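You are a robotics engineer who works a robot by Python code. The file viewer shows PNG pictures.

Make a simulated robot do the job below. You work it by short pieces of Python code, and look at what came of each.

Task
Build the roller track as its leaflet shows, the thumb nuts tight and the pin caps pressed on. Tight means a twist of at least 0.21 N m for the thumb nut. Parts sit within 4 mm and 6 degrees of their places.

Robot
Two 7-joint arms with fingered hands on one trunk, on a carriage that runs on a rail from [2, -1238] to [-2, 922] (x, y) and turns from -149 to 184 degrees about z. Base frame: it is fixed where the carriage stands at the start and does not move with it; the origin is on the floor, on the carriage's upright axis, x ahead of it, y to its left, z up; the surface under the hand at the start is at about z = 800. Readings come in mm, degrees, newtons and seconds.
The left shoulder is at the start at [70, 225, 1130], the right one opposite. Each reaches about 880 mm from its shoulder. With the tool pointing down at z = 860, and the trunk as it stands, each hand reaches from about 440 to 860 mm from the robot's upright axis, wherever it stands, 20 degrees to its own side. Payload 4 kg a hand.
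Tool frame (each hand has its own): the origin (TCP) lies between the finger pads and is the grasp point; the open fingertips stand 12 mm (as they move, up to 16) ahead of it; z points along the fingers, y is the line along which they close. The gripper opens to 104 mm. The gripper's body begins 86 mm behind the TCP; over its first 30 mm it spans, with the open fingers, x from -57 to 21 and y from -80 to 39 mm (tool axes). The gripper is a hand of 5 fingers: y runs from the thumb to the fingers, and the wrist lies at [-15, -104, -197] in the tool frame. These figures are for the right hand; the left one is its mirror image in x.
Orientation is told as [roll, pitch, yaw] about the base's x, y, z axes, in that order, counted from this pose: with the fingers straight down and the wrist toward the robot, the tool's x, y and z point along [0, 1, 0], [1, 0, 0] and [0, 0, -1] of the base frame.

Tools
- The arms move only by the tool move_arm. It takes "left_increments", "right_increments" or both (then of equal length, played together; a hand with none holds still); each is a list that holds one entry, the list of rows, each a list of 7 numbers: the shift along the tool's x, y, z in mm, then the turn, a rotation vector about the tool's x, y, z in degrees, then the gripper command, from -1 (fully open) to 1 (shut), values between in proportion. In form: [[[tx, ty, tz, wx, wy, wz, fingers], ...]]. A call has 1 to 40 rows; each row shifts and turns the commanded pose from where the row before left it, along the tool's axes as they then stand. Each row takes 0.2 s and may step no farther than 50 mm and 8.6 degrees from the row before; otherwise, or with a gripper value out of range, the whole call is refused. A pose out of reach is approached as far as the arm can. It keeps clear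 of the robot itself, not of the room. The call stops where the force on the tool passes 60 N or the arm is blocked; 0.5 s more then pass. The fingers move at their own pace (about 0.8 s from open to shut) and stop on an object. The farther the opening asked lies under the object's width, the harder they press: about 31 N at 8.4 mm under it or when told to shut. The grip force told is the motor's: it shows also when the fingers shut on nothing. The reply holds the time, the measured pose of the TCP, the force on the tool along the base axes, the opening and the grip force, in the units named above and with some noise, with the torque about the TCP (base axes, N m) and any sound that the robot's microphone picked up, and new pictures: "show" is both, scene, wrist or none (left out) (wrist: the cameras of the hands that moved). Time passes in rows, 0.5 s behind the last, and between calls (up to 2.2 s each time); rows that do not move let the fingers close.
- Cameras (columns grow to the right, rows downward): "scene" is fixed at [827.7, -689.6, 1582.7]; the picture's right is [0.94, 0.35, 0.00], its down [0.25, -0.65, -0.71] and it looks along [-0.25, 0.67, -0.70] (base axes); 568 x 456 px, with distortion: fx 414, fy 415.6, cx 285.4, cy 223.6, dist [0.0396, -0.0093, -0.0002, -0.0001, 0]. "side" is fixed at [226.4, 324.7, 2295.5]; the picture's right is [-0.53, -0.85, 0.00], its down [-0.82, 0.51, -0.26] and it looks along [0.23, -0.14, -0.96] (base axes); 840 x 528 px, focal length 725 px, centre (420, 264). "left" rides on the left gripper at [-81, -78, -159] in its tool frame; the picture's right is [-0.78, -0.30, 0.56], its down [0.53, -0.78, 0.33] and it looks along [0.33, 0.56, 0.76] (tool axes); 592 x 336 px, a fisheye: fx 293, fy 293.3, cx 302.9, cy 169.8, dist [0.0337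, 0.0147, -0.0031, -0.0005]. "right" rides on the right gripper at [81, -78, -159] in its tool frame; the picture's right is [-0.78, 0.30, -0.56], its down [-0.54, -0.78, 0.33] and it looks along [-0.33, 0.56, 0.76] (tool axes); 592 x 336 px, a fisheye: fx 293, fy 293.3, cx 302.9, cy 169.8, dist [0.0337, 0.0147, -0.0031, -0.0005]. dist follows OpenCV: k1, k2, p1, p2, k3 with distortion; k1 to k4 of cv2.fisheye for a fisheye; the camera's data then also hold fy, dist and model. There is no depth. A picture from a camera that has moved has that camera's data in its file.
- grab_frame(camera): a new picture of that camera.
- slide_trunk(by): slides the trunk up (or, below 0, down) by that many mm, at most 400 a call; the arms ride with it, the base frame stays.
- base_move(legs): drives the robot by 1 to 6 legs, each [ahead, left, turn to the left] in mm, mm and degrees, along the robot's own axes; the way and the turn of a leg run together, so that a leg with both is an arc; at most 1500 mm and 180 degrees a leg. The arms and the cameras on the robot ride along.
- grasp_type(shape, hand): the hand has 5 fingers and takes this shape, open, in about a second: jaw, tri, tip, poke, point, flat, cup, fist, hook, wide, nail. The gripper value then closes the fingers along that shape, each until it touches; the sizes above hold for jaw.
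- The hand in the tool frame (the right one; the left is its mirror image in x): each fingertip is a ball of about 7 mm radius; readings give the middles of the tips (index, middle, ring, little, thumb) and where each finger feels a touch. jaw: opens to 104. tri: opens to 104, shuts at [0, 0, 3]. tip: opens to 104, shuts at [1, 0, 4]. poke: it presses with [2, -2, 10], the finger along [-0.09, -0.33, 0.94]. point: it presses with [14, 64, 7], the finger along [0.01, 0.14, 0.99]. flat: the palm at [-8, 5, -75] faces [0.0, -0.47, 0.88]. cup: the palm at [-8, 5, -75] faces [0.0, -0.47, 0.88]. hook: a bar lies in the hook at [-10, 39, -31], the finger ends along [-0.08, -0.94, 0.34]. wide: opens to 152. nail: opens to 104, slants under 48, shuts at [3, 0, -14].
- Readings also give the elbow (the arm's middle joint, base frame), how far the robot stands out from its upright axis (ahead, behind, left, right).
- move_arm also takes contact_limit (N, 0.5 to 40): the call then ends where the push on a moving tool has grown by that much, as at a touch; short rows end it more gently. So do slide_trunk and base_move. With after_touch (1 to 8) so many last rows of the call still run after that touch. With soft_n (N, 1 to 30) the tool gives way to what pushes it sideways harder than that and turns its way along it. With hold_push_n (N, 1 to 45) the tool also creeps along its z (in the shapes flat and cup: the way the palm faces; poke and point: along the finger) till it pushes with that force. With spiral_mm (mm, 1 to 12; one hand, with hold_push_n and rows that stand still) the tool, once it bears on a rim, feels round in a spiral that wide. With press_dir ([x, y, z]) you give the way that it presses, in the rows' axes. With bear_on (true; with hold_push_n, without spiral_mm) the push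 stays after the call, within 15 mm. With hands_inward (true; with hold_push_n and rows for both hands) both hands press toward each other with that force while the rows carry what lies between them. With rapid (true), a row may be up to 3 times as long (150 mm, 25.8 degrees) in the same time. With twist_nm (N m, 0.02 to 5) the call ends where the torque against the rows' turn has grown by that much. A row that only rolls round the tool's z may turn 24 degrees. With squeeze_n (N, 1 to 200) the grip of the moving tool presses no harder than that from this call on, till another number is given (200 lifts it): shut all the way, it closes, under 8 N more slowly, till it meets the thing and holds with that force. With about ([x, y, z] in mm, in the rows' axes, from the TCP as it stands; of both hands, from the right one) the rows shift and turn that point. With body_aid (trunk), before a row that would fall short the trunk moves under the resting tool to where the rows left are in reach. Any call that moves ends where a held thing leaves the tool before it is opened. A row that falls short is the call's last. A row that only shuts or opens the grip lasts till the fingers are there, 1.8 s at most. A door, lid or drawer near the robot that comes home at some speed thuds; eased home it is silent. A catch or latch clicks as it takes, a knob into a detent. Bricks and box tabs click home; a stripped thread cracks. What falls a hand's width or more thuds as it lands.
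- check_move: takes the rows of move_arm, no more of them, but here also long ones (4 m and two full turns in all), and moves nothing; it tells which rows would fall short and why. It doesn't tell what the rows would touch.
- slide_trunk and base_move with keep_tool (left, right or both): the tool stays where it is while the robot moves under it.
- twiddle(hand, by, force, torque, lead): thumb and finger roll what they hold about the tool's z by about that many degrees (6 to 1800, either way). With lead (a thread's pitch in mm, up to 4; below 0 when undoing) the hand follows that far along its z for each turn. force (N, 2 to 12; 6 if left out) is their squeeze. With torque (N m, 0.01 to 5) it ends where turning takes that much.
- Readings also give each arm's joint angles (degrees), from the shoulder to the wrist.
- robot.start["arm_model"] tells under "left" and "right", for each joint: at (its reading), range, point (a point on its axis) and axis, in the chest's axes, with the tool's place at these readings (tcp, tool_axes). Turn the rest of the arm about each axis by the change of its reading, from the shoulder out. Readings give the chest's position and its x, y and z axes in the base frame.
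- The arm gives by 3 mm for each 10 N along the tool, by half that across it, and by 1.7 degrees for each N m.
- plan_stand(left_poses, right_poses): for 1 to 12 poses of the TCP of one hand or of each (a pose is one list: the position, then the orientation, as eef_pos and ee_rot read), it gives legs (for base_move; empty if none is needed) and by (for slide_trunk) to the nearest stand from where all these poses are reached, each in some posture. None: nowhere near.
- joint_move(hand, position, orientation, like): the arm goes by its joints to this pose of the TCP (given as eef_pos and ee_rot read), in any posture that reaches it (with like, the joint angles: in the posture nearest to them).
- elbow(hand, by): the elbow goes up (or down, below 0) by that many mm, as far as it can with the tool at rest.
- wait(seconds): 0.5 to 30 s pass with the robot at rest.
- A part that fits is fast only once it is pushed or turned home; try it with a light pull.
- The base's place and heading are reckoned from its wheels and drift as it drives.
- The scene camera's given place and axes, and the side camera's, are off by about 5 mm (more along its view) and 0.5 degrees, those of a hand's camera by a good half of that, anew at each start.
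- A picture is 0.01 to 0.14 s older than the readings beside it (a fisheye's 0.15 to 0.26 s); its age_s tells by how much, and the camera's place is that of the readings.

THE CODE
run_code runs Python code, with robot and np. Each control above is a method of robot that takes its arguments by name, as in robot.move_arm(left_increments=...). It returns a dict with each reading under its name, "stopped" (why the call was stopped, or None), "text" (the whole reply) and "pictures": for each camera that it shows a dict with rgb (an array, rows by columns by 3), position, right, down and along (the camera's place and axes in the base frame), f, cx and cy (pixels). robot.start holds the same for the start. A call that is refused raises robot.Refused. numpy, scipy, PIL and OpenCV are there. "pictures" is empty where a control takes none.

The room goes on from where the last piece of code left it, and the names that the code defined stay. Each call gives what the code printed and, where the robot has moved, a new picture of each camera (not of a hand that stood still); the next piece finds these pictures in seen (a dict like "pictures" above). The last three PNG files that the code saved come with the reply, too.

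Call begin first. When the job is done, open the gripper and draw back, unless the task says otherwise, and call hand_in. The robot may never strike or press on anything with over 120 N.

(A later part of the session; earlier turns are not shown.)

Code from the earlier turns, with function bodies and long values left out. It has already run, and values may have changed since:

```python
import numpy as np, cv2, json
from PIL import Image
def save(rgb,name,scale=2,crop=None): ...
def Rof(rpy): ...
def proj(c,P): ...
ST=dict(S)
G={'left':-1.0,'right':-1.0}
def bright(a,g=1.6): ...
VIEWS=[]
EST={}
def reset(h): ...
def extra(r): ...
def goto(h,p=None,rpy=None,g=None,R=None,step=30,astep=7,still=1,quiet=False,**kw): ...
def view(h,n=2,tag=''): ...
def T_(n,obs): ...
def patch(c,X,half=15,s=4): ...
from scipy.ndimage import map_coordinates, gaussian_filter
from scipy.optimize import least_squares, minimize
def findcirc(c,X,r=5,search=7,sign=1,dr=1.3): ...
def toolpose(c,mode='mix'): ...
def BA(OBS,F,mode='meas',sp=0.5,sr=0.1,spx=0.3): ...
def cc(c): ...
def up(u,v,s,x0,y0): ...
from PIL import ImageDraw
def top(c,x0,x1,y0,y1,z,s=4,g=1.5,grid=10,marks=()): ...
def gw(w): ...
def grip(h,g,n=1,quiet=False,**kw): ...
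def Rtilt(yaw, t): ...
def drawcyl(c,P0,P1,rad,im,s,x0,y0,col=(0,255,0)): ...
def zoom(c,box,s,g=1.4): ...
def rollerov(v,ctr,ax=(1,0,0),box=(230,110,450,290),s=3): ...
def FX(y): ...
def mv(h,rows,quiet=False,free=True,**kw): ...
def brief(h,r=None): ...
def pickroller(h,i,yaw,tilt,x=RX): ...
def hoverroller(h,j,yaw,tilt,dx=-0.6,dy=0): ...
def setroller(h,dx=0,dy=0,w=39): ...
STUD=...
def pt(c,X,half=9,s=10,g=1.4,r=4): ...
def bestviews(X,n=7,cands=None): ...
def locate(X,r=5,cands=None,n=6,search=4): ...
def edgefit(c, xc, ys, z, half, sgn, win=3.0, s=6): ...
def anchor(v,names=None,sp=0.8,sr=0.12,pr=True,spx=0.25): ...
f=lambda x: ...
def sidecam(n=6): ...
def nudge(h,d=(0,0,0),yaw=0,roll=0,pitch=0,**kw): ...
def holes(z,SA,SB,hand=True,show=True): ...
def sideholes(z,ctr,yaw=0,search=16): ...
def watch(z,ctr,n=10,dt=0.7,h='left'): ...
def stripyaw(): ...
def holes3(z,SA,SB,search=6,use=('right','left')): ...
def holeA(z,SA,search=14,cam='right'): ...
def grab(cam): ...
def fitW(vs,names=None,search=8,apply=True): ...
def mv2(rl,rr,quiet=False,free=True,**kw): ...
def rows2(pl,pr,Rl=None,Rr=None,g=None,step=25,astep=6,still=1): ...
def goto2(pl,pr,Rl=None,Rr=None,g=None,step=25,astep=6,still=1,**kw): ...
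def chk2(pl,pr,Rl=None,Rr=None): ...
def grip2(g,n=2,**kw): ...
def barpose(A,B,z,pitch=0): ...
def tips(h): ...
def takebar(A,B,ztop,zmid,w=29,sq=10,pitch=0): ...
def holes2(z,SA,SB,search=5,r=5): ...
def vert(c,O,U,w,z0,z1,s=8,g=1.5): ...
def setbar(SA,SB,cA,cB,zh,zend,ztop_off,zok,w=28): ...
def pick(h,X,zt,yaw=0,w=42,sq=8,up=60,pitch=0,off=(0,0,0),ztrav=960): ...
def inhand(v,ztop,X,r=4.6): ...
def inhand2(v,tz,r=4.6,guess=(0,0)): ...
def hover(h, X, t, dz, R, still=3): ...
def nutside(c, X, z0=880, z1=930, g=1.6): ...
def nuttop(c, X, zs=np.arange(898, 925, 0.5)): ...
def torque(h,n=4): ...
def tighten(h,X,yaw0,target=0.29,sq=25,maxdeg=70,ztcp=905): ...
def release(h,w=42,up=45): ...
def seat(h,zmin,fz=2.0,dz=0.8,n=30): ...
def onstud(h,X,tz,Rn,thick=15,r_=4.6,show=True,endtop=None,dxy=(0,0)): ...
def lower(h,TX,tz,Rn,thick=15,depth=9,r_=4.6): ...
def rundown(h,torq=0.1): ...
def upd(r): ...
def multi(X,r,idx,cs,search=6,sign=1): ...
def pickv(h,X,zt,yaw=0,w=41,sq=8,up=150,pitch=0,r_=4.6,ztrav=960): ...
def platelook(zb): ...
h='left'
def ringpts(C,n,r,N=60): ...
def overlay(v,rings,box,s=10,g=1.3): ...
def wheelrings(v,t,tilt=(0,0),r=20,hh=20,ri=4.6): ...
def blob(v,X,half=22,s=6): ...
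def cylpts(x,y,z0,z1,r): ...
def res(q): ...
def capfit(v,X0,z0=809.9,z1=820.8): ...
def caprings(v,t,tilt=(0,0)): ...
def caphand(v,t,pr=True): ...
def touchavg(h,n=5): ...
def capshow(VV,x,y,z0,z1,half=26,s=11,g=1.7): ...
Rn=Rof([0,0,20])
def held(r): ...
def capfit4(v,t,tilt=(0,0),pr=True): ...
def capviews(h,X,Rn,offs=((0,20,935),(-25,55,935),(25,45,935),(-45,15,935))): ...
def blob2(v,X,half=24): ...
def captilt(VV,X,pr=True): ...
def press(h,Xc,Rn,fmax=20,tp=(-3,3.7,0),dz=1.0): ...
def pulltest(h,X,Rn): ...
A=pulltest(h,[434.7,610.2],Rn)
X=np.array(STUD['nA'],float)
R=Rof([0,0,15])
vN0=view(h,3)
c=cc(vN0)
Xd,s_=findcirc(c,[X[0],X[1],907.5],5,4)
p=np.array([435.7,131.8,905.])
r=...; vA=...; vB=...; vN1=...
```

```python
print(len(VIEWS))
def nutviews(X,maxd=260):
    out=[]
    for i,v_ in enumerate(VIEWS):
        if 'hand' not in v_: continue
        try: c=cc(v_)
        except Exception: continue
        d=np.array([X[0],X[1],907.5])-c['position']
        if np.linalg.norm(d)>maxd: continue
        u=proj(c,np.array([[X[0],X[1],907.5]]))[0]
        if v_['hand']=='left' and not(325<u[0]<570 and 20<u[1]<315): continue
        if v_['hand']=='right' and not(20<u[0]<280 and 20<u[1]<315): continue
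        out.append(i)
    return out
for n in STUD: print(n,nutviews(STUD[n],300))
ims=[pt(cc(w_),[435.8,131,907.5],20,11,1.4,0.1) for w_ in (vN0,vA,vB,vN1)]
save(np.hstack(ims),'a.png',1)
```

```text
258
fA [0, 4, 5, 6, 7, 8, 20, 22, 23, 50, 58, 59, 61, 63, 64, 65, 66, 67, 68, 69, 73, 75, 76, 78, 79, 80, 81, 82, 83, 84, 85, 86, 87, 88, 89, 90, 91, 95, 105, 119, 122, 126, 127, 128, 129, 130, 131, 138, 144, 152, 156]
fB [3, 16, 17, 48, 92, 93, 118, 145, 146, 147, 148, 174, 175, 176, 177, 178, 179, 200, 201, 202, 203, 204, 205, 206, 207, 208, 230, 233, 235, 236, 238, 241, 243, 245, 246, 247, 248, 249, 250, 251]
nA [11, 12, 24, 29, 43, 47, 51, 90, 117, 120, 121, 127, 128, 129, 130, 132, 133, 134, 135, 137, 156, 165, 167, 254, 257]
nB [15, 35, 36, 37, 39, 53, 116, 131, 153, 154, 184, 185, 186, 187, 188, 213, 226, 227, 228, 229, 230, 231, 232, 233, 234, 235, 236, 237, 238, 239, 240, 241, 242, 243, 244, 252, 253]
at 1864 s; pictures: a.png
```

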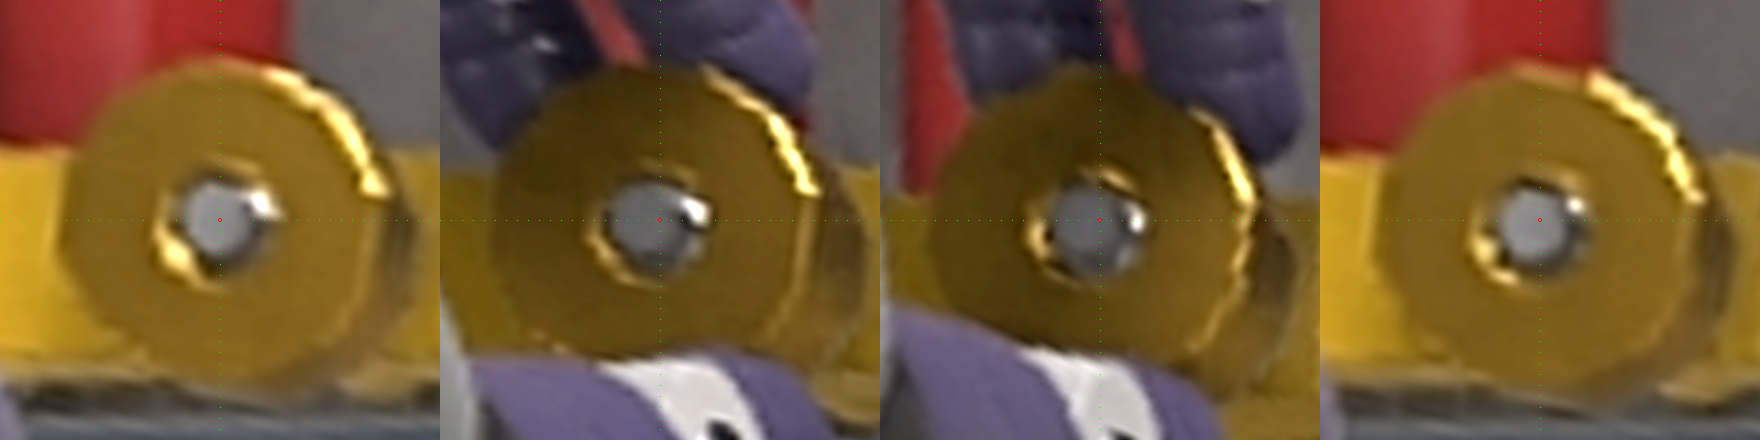

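```python
def nutphase(v,X,N=None,ret=False):
    c=cc(v); s=8; half=22; Xc=np.array([X[0],X[1],907.3])
    im=patch(c,Xc,half,s).astype(float); L=np.log(im+20); m=half*s; cen=np.array([m,m],float)
    A=np.radians(np.arange(0,360,2.)); 
    dcam=(c['position']-Xc)[:2]; acam=np.arctan2(-dcam[0],-dcam[1])  # picture angle toward the camera
    rr=np.arange(12.3*s,17.3*s,.5)
    for it in range(3):
        P=np.stack([map_coordinates(L[...,k],[cen[1]+np.sin(A)[:,None]*rr,cen[0]+np.cos(A)[:,None]*rr],order=1) for k in range(3)],-1)
        from scipy.ndimage import gaussian_filter
        P=gaussian_filter(P,(0.7,3,0),mode=('wrap','nearest','nearest')); Gd=np.linalg.norm(np.gradient(P,axis=1),axis=2)
        Gd*=np.exp(-0.5*((rr/s-14.6)/(2.0 if it<1 else 1.0))**2)
        j=Gd.argmax(1); R_=rr[j]/s; w=np.sqrt(Gd.max(1)); w/=w.max()
        B=np.c_[np.ones_like(A),np.cos(A),np.sin(A)]
        x=least_squares(lambda x:w*(B@x-R_)/0.25,[14.6,0,0],loss='cauchy').x; cen+=x[1:]*s
    res_=R_-B@x; ok=np.abs(res_)<0.6
    B2=np.c_[B,np.cos(2*A),np.sin(2*A)]; x2=np.linalg.lstsq((B2*(w*ok)[:,None]),R_*w*ok,rcond=None)[0]; res_=R_-B2@x2; ok=np.abs(res_)<0.6
    W=w**2*ok
    F={n:(W*res_*np.exp(1j*n*A)).sum()/W.sum()*2 for n in (10,12,14,16,18)}
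    if N is None: return {n:round(abs(F[n]),3) for n in F}
    return round(np.degrees(np.angle(F[N]))/N%(360/N),1),round(abs(F[N]),2)
for i in (176,177,178,205,206,207): print(i,nutphase(VIEWS[i],STUD['fB']))
for n in STUD:
    print(n,[(i,)+tuple(map(float,nutphase(VIEWS[i],STUD[n],12))) for i in nutviews(STUD[n],300)+([255,256] if n=='nA' else []) if i>=120])
```

```text
176 {10: np.float64(0.063), 12: np.float64(0.15), 14: np.float64(0.027), 16: np.float64(0.052), 18: np.float64(0.014)}
177 {10: np.float64(0.017), 12: np.float64(0.144), 14: np.float64(0.029), 16: np.float64(0.062), 18: np.float64(0.041)}
178 {10: np.float64(0.096), 12: np.float64(0.135), 14: np.float64(0.04), 16: np.float64(0.044), 18: np.float64(0.044)}
205 {10: np.float64(0.054), 12: np.float64(0.189), 14: np.float64(0.043), 16: np.float64(0.013), 18: np.float64(0.015)}
206 {10: np.float64(0.043), 12: np.float64(0.098), 14: np.float64(0.021), 16: np.float64(0.026), 18: np.float64(0.027)}
207 {10: np.float64(0.024), 12: np.float64(0.107), 14: np.float64(0.047), 16: np.float64(0.002), 18: np.float64(0.034)}
fA [(122, 19.8, 0.06), (126, 2.4, 0.06), (127, 27.7, 0.04), (128, 9.1, 0.09), (129, 5.7, 0.06), (130, 28.1, 0.06), (131, 9.0, 0.02), (138, 4.9, 0.12), (144, 3.3, 0.12), (152, 4.2, 0.13), (156, 5.8, 0.11)]
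fB [(145, 19.1, 0.1), (146, 19.1, 0.12), (147, 29.8, 0.06), (148, 27.4, 0.1), (174, 1.6, 0.14), (175, 1.2, 0.14), (176, 1.4, 0.15), (177, 2.2, 0.14), (178, 3.7, 0.13), (179, 3.5, 0.15), (200, 4.0, 0.11), (201, 1.1, 0.12), (202, 0.9, 0.11), (203, 2.9, 0.1), (204, 2.0, 0.13), (205, 2.0, 0.19), (206, 2.0, 0.1), (207, 0.8, 0.11), (208, 0.3, 0.09), (230, 28.5, 0.06), (233, 2.1, 0.1), (235, 0.6, 0.1), (236, 28.6, 0.09), (238, 3.7, 0.08), (241, 0.4, 0.07), (243, 3.1, 0.13), (245, 0.8, 0.1), (246, 1.5, 0.11), (247, 1.5, 0.06), (248, 2.6, 0.09), (249, 1.9, 0.12), (250, 2.3, 0.14), (251, 1.4, 0.14)]
nA [(120, 18.3, 0.13), (121, 12.8, 0.11), (127, 5.6, 0.03), (128, 7.9, 0.08), (129, 14.7, 0.01), (130, 11.5, 0.06), (132, 18.3, 0.22), (133, 16.6, 0.13), (134, 17.7, 0.06), (135, 20.1, 0.02), (137, 29.9, 0.05), (156, 21.0, 0.12), (165, 22.0, 0.13), (167, 19.7, 0.13), (254, 28.9, 0.06), (257, 22.8, 0.15), (255, 18.2, 0.14), (256, 27.4, 0.04)]
nB [(131, 9.1, 0.15), (153, 18.9, 0.05), (154, 7.5, 0.03), (184, 2.7, 0.1), (185, 3.3, 0.11), (186, 2.0, 0.1), (187, 2.3, 0.13), (188, 1.1, 0.02), (213, 7.5, 0.05), (226, 2.4, 0.08), (227, 3.3, 0.08), (228, 4.8, 0.06), (229, 1.4, 0.1), (230, 0.1, 0.09), (231, 2.4, 0.14), (232, 3.9, 0.14), (233, 3.2, 0.1), (234, 29.8, 0.11), (235, 3.5, 0.09), (236, 5.6, 0.09), (237, 29.6, 0.06), (238, 9.7, 0.08), (239, 2.7, 0.11), (240, 2.7, 0.12), (241, 0.7, 0.06), (242, 29.1, 0.11), (243, 17.2, 0.03), (244, 3.5, 0.11), (252, 27.5, 0.06), (253, 0.5, 0.08)]
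at 1864 s; pictures: none, as the robot has not moved
```

```python
def nutimg(i,X,ph,s=11,half=20):
    v_=VIEWS[i]; c=cc(v_); Xd,_=findcirc(c,[X[0],X[1],909],3.3,3,sign=-1)
    im=Image.fromarray(bright(patch(c,np.array([Xd[0],Xd[1],907.3]),half,s),1.5)); d=ImageDraw.Draw(im); m=half*s
    for k in range(12):
        a=np.radians(ph+30*k); d.line([m+16.3*s*np.cos(a),m+16.3*s*np.sin(a),m+18.5*s*np.cos(a),m+18.5*s*np.sin(a)],fill=(0,255,0))
    d.text((3,3),str(i),fill=(255,255,255)); return np.array(im)
X=[435.3,132]
save(np.vstack([np.hstack([nutimg(i,X,20) for i in (137,156,165,167)]),np.hstack([nutimg(i,X,20) for i in (254,255,256,257)])]),'a.png',1)
```

```text
at 1864 s; pictures: a.png
```

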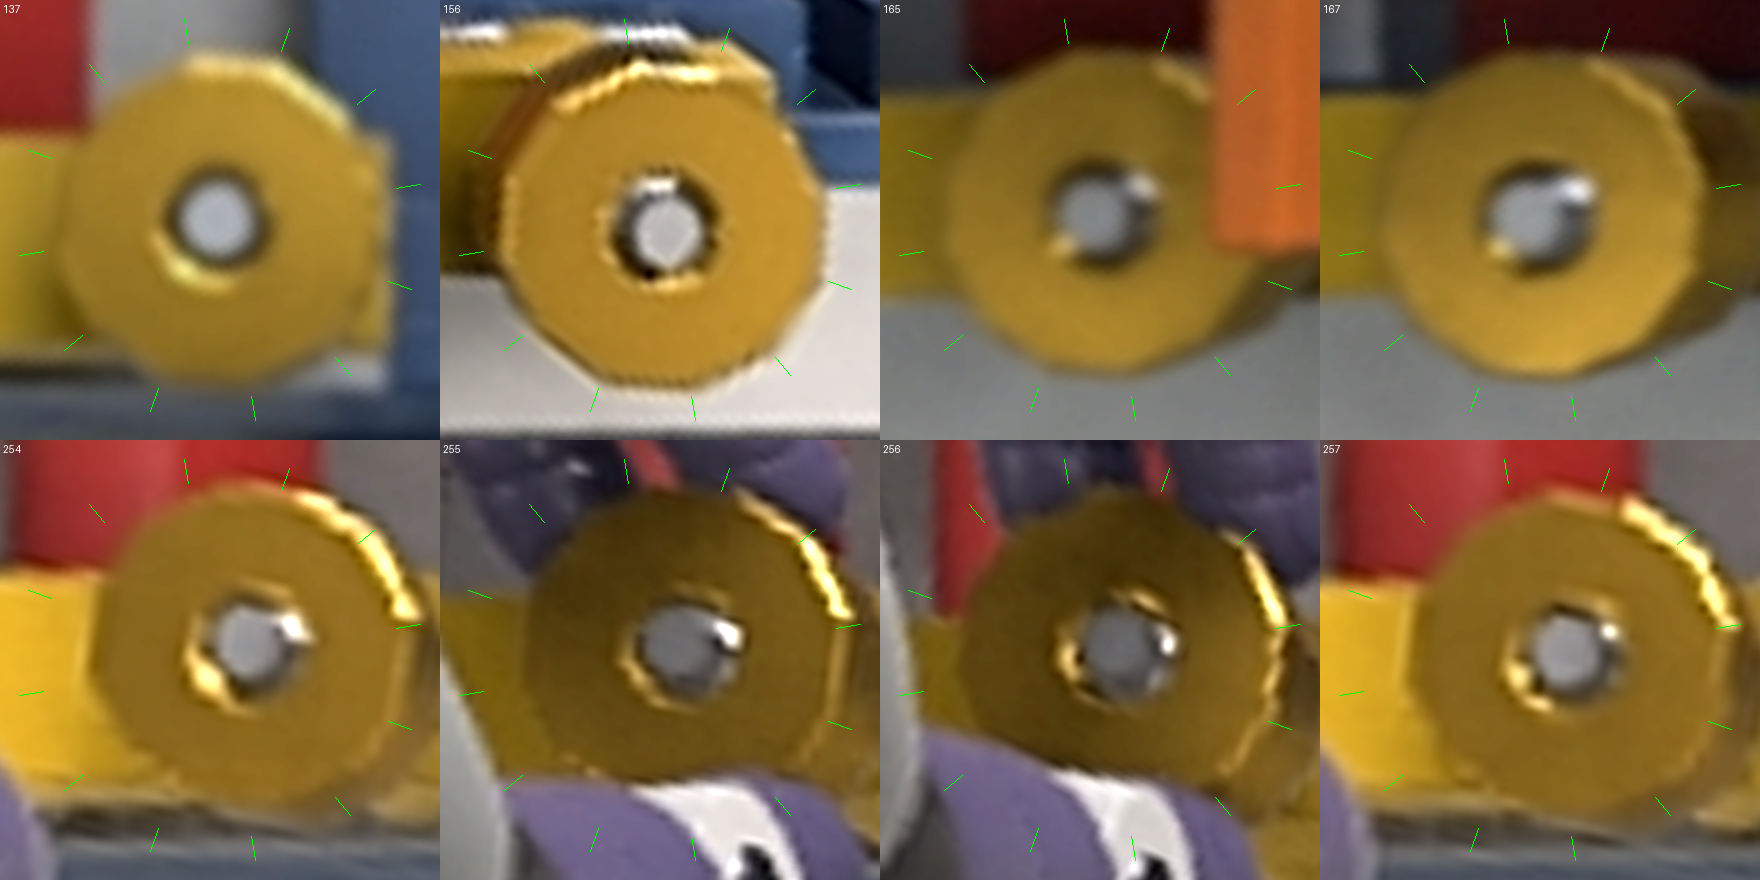

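```python
goto(h,[470,200,1030],rpy=[0,0,0],step=25,still=1,quiet=True)
FV=[]
for p_,rp in [([640,380,1060],[0,0,10]),([450,430,1040],[0,0,0]),([400,330,960],[0,0,0])]:
    goto(h,p_,rpy=rp,step=25,still=3,quiet=True); FV.append(view(h,3))
goto(h,[400,330,1060],step=25,still=0,quiet=True)
goto(h,[330,400,1100],rpy=[0,0,20],g=-1,step=25,still=3)
reset('right'); goto('right',[420,-400,1090],g=-1,step=25,still=3)
c=sidecam(6)
save(top(c,390,660,60,660,885,3,1.7,grid=0),'a.png',1)
save(np.vstack([bright(f_['rgb'],1.3) for f_ in FV]),'b.png',1.9)
save(bright(c['rgb'],1.6),'c.png',6,(130,20,400,250))
```

```text
l: p=[328.6, 400.35, 1100.16] rot=[-0.2, -0.3, 19.74] F=[-0.3, 0.1, -0.1] T=[-0.03, 0.0, -0.05] w=97.3 gf=0.0 
r: p=[417.4, -401.39, 1090.16] rot=[-0.2, 0.0, 9.84] F=[-0.1, 0.2, 0.3] T=[0.02, -0.02, 0.0] w=103.2 gf=0.0
at 1879 s; pictures: scene, right, left, side, a.png, b.png, c.png
```

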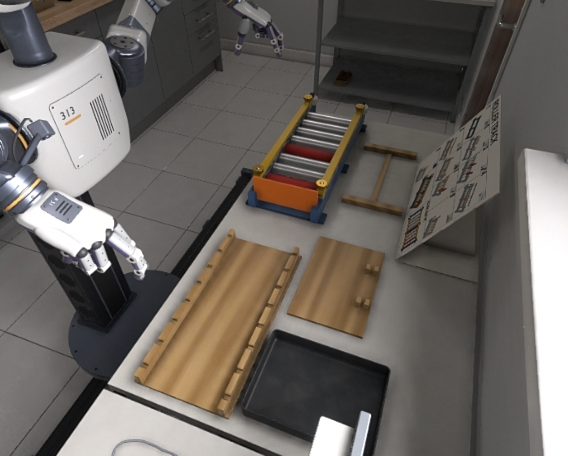

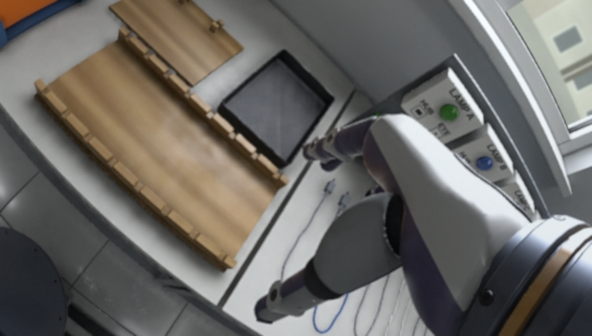

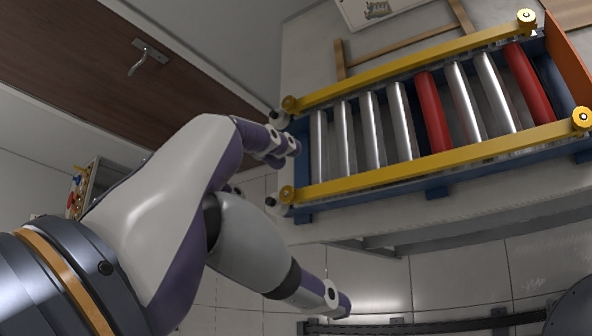

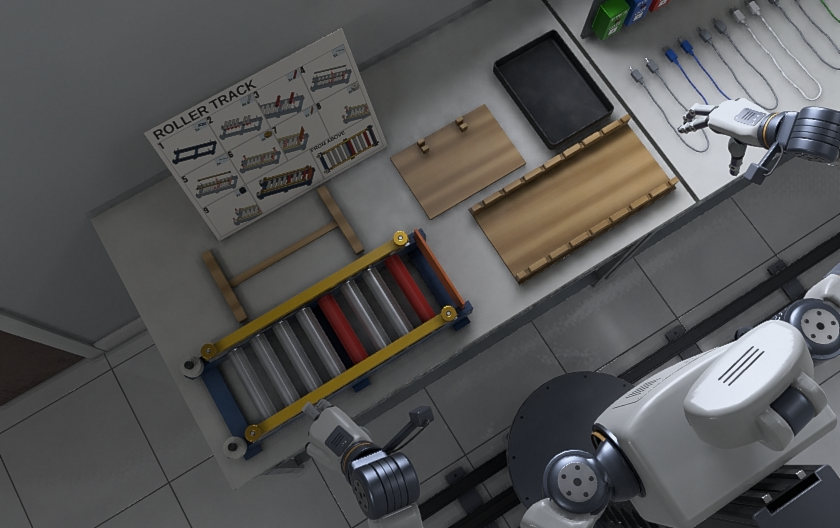

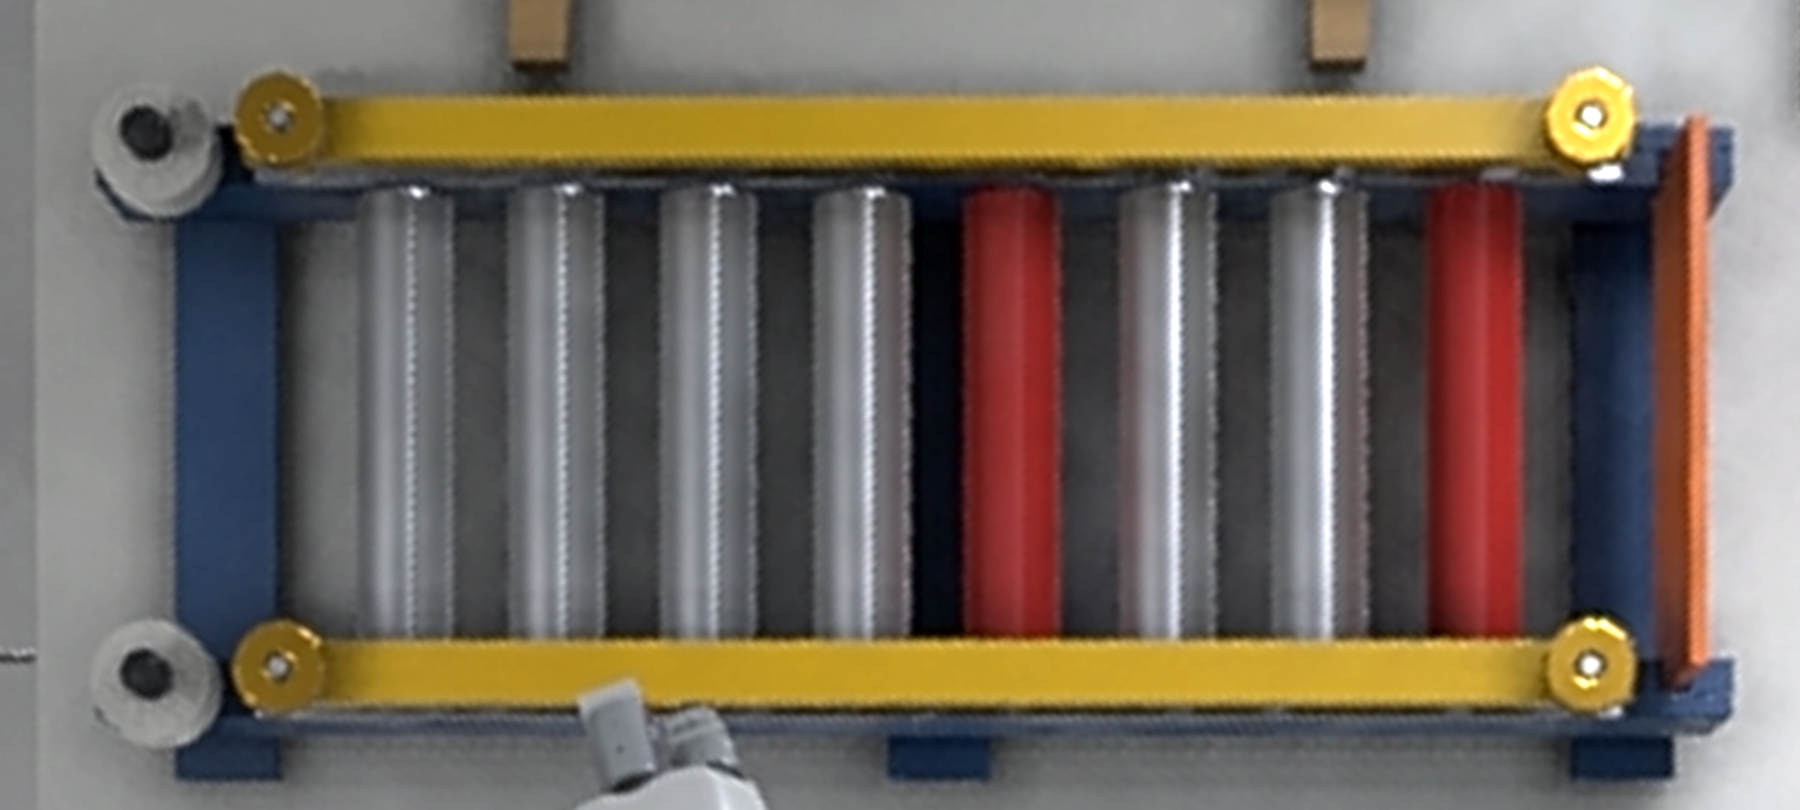

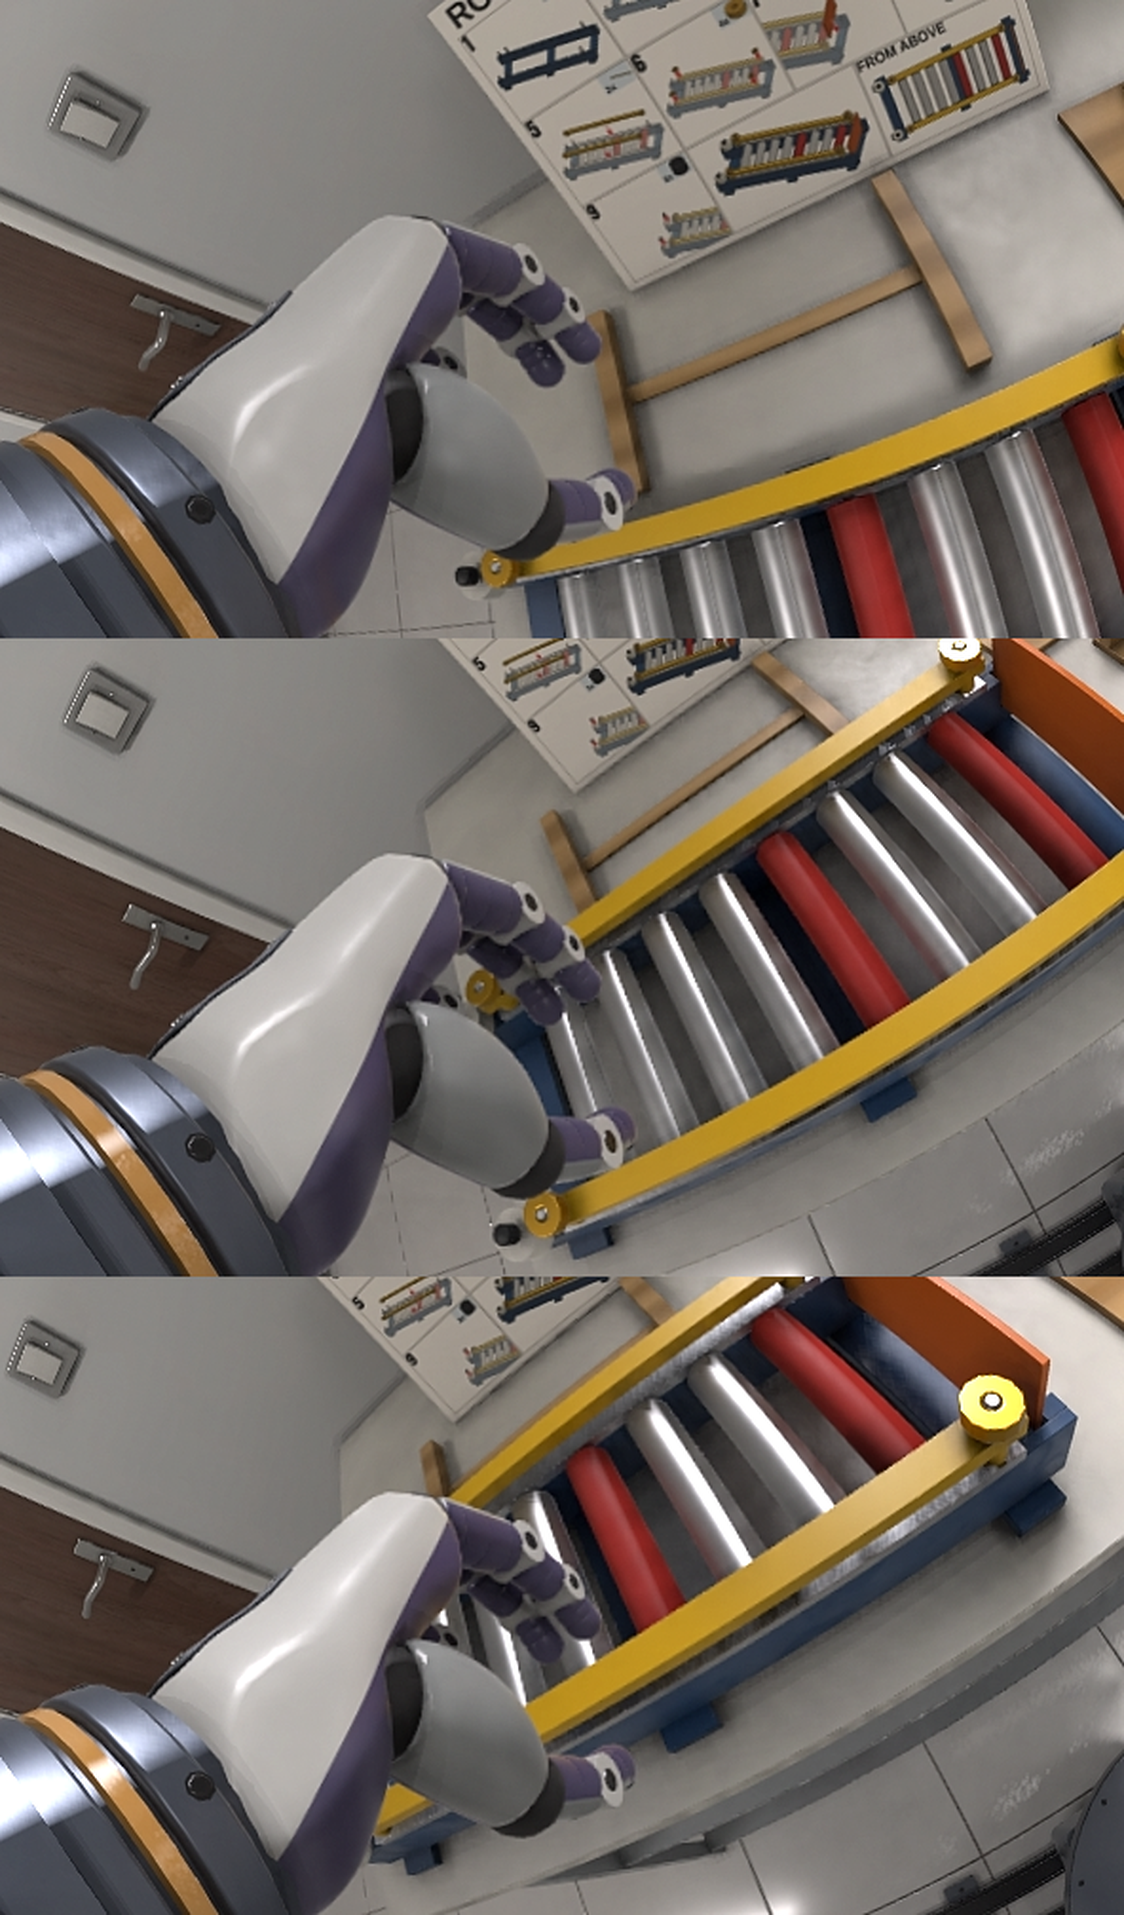

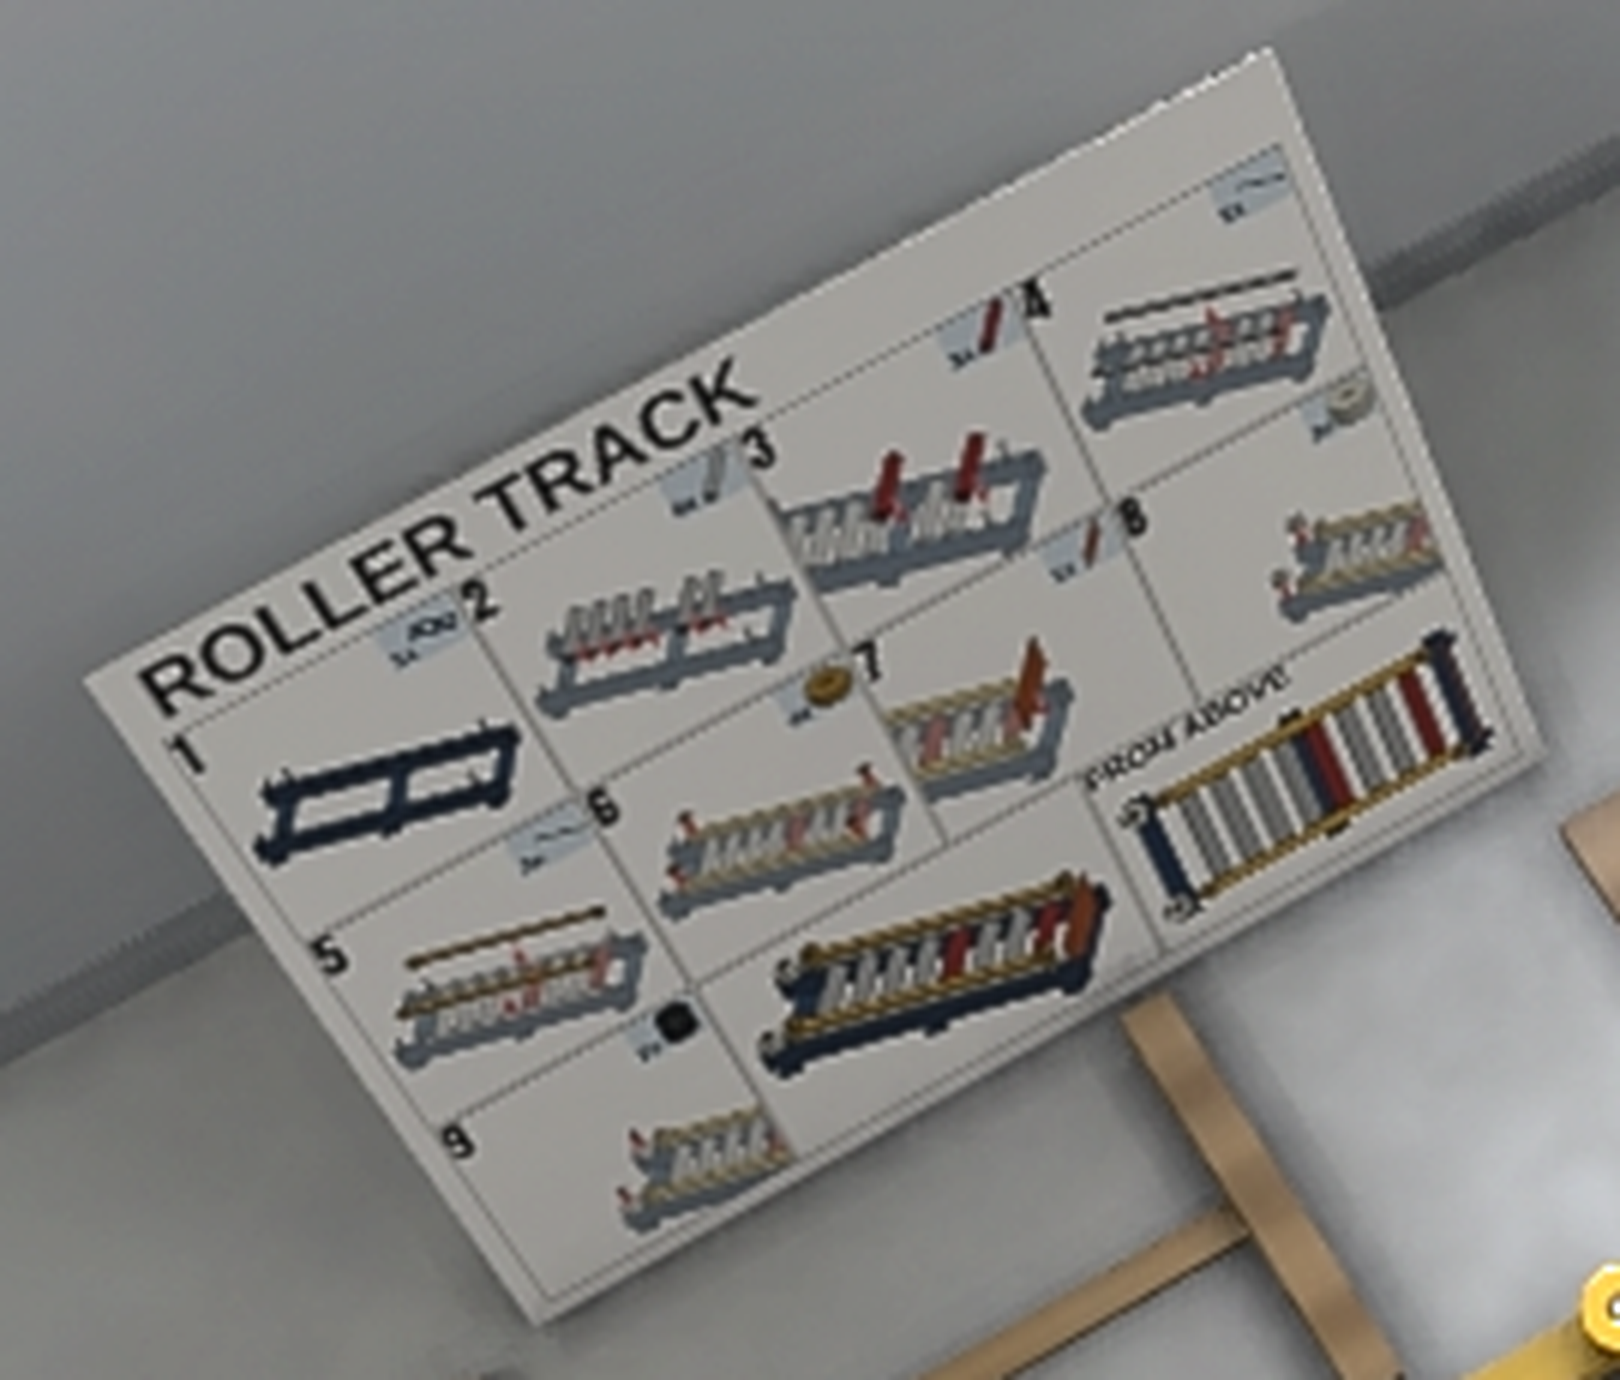

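Request:
hand_in()

```text
Handed in.
```

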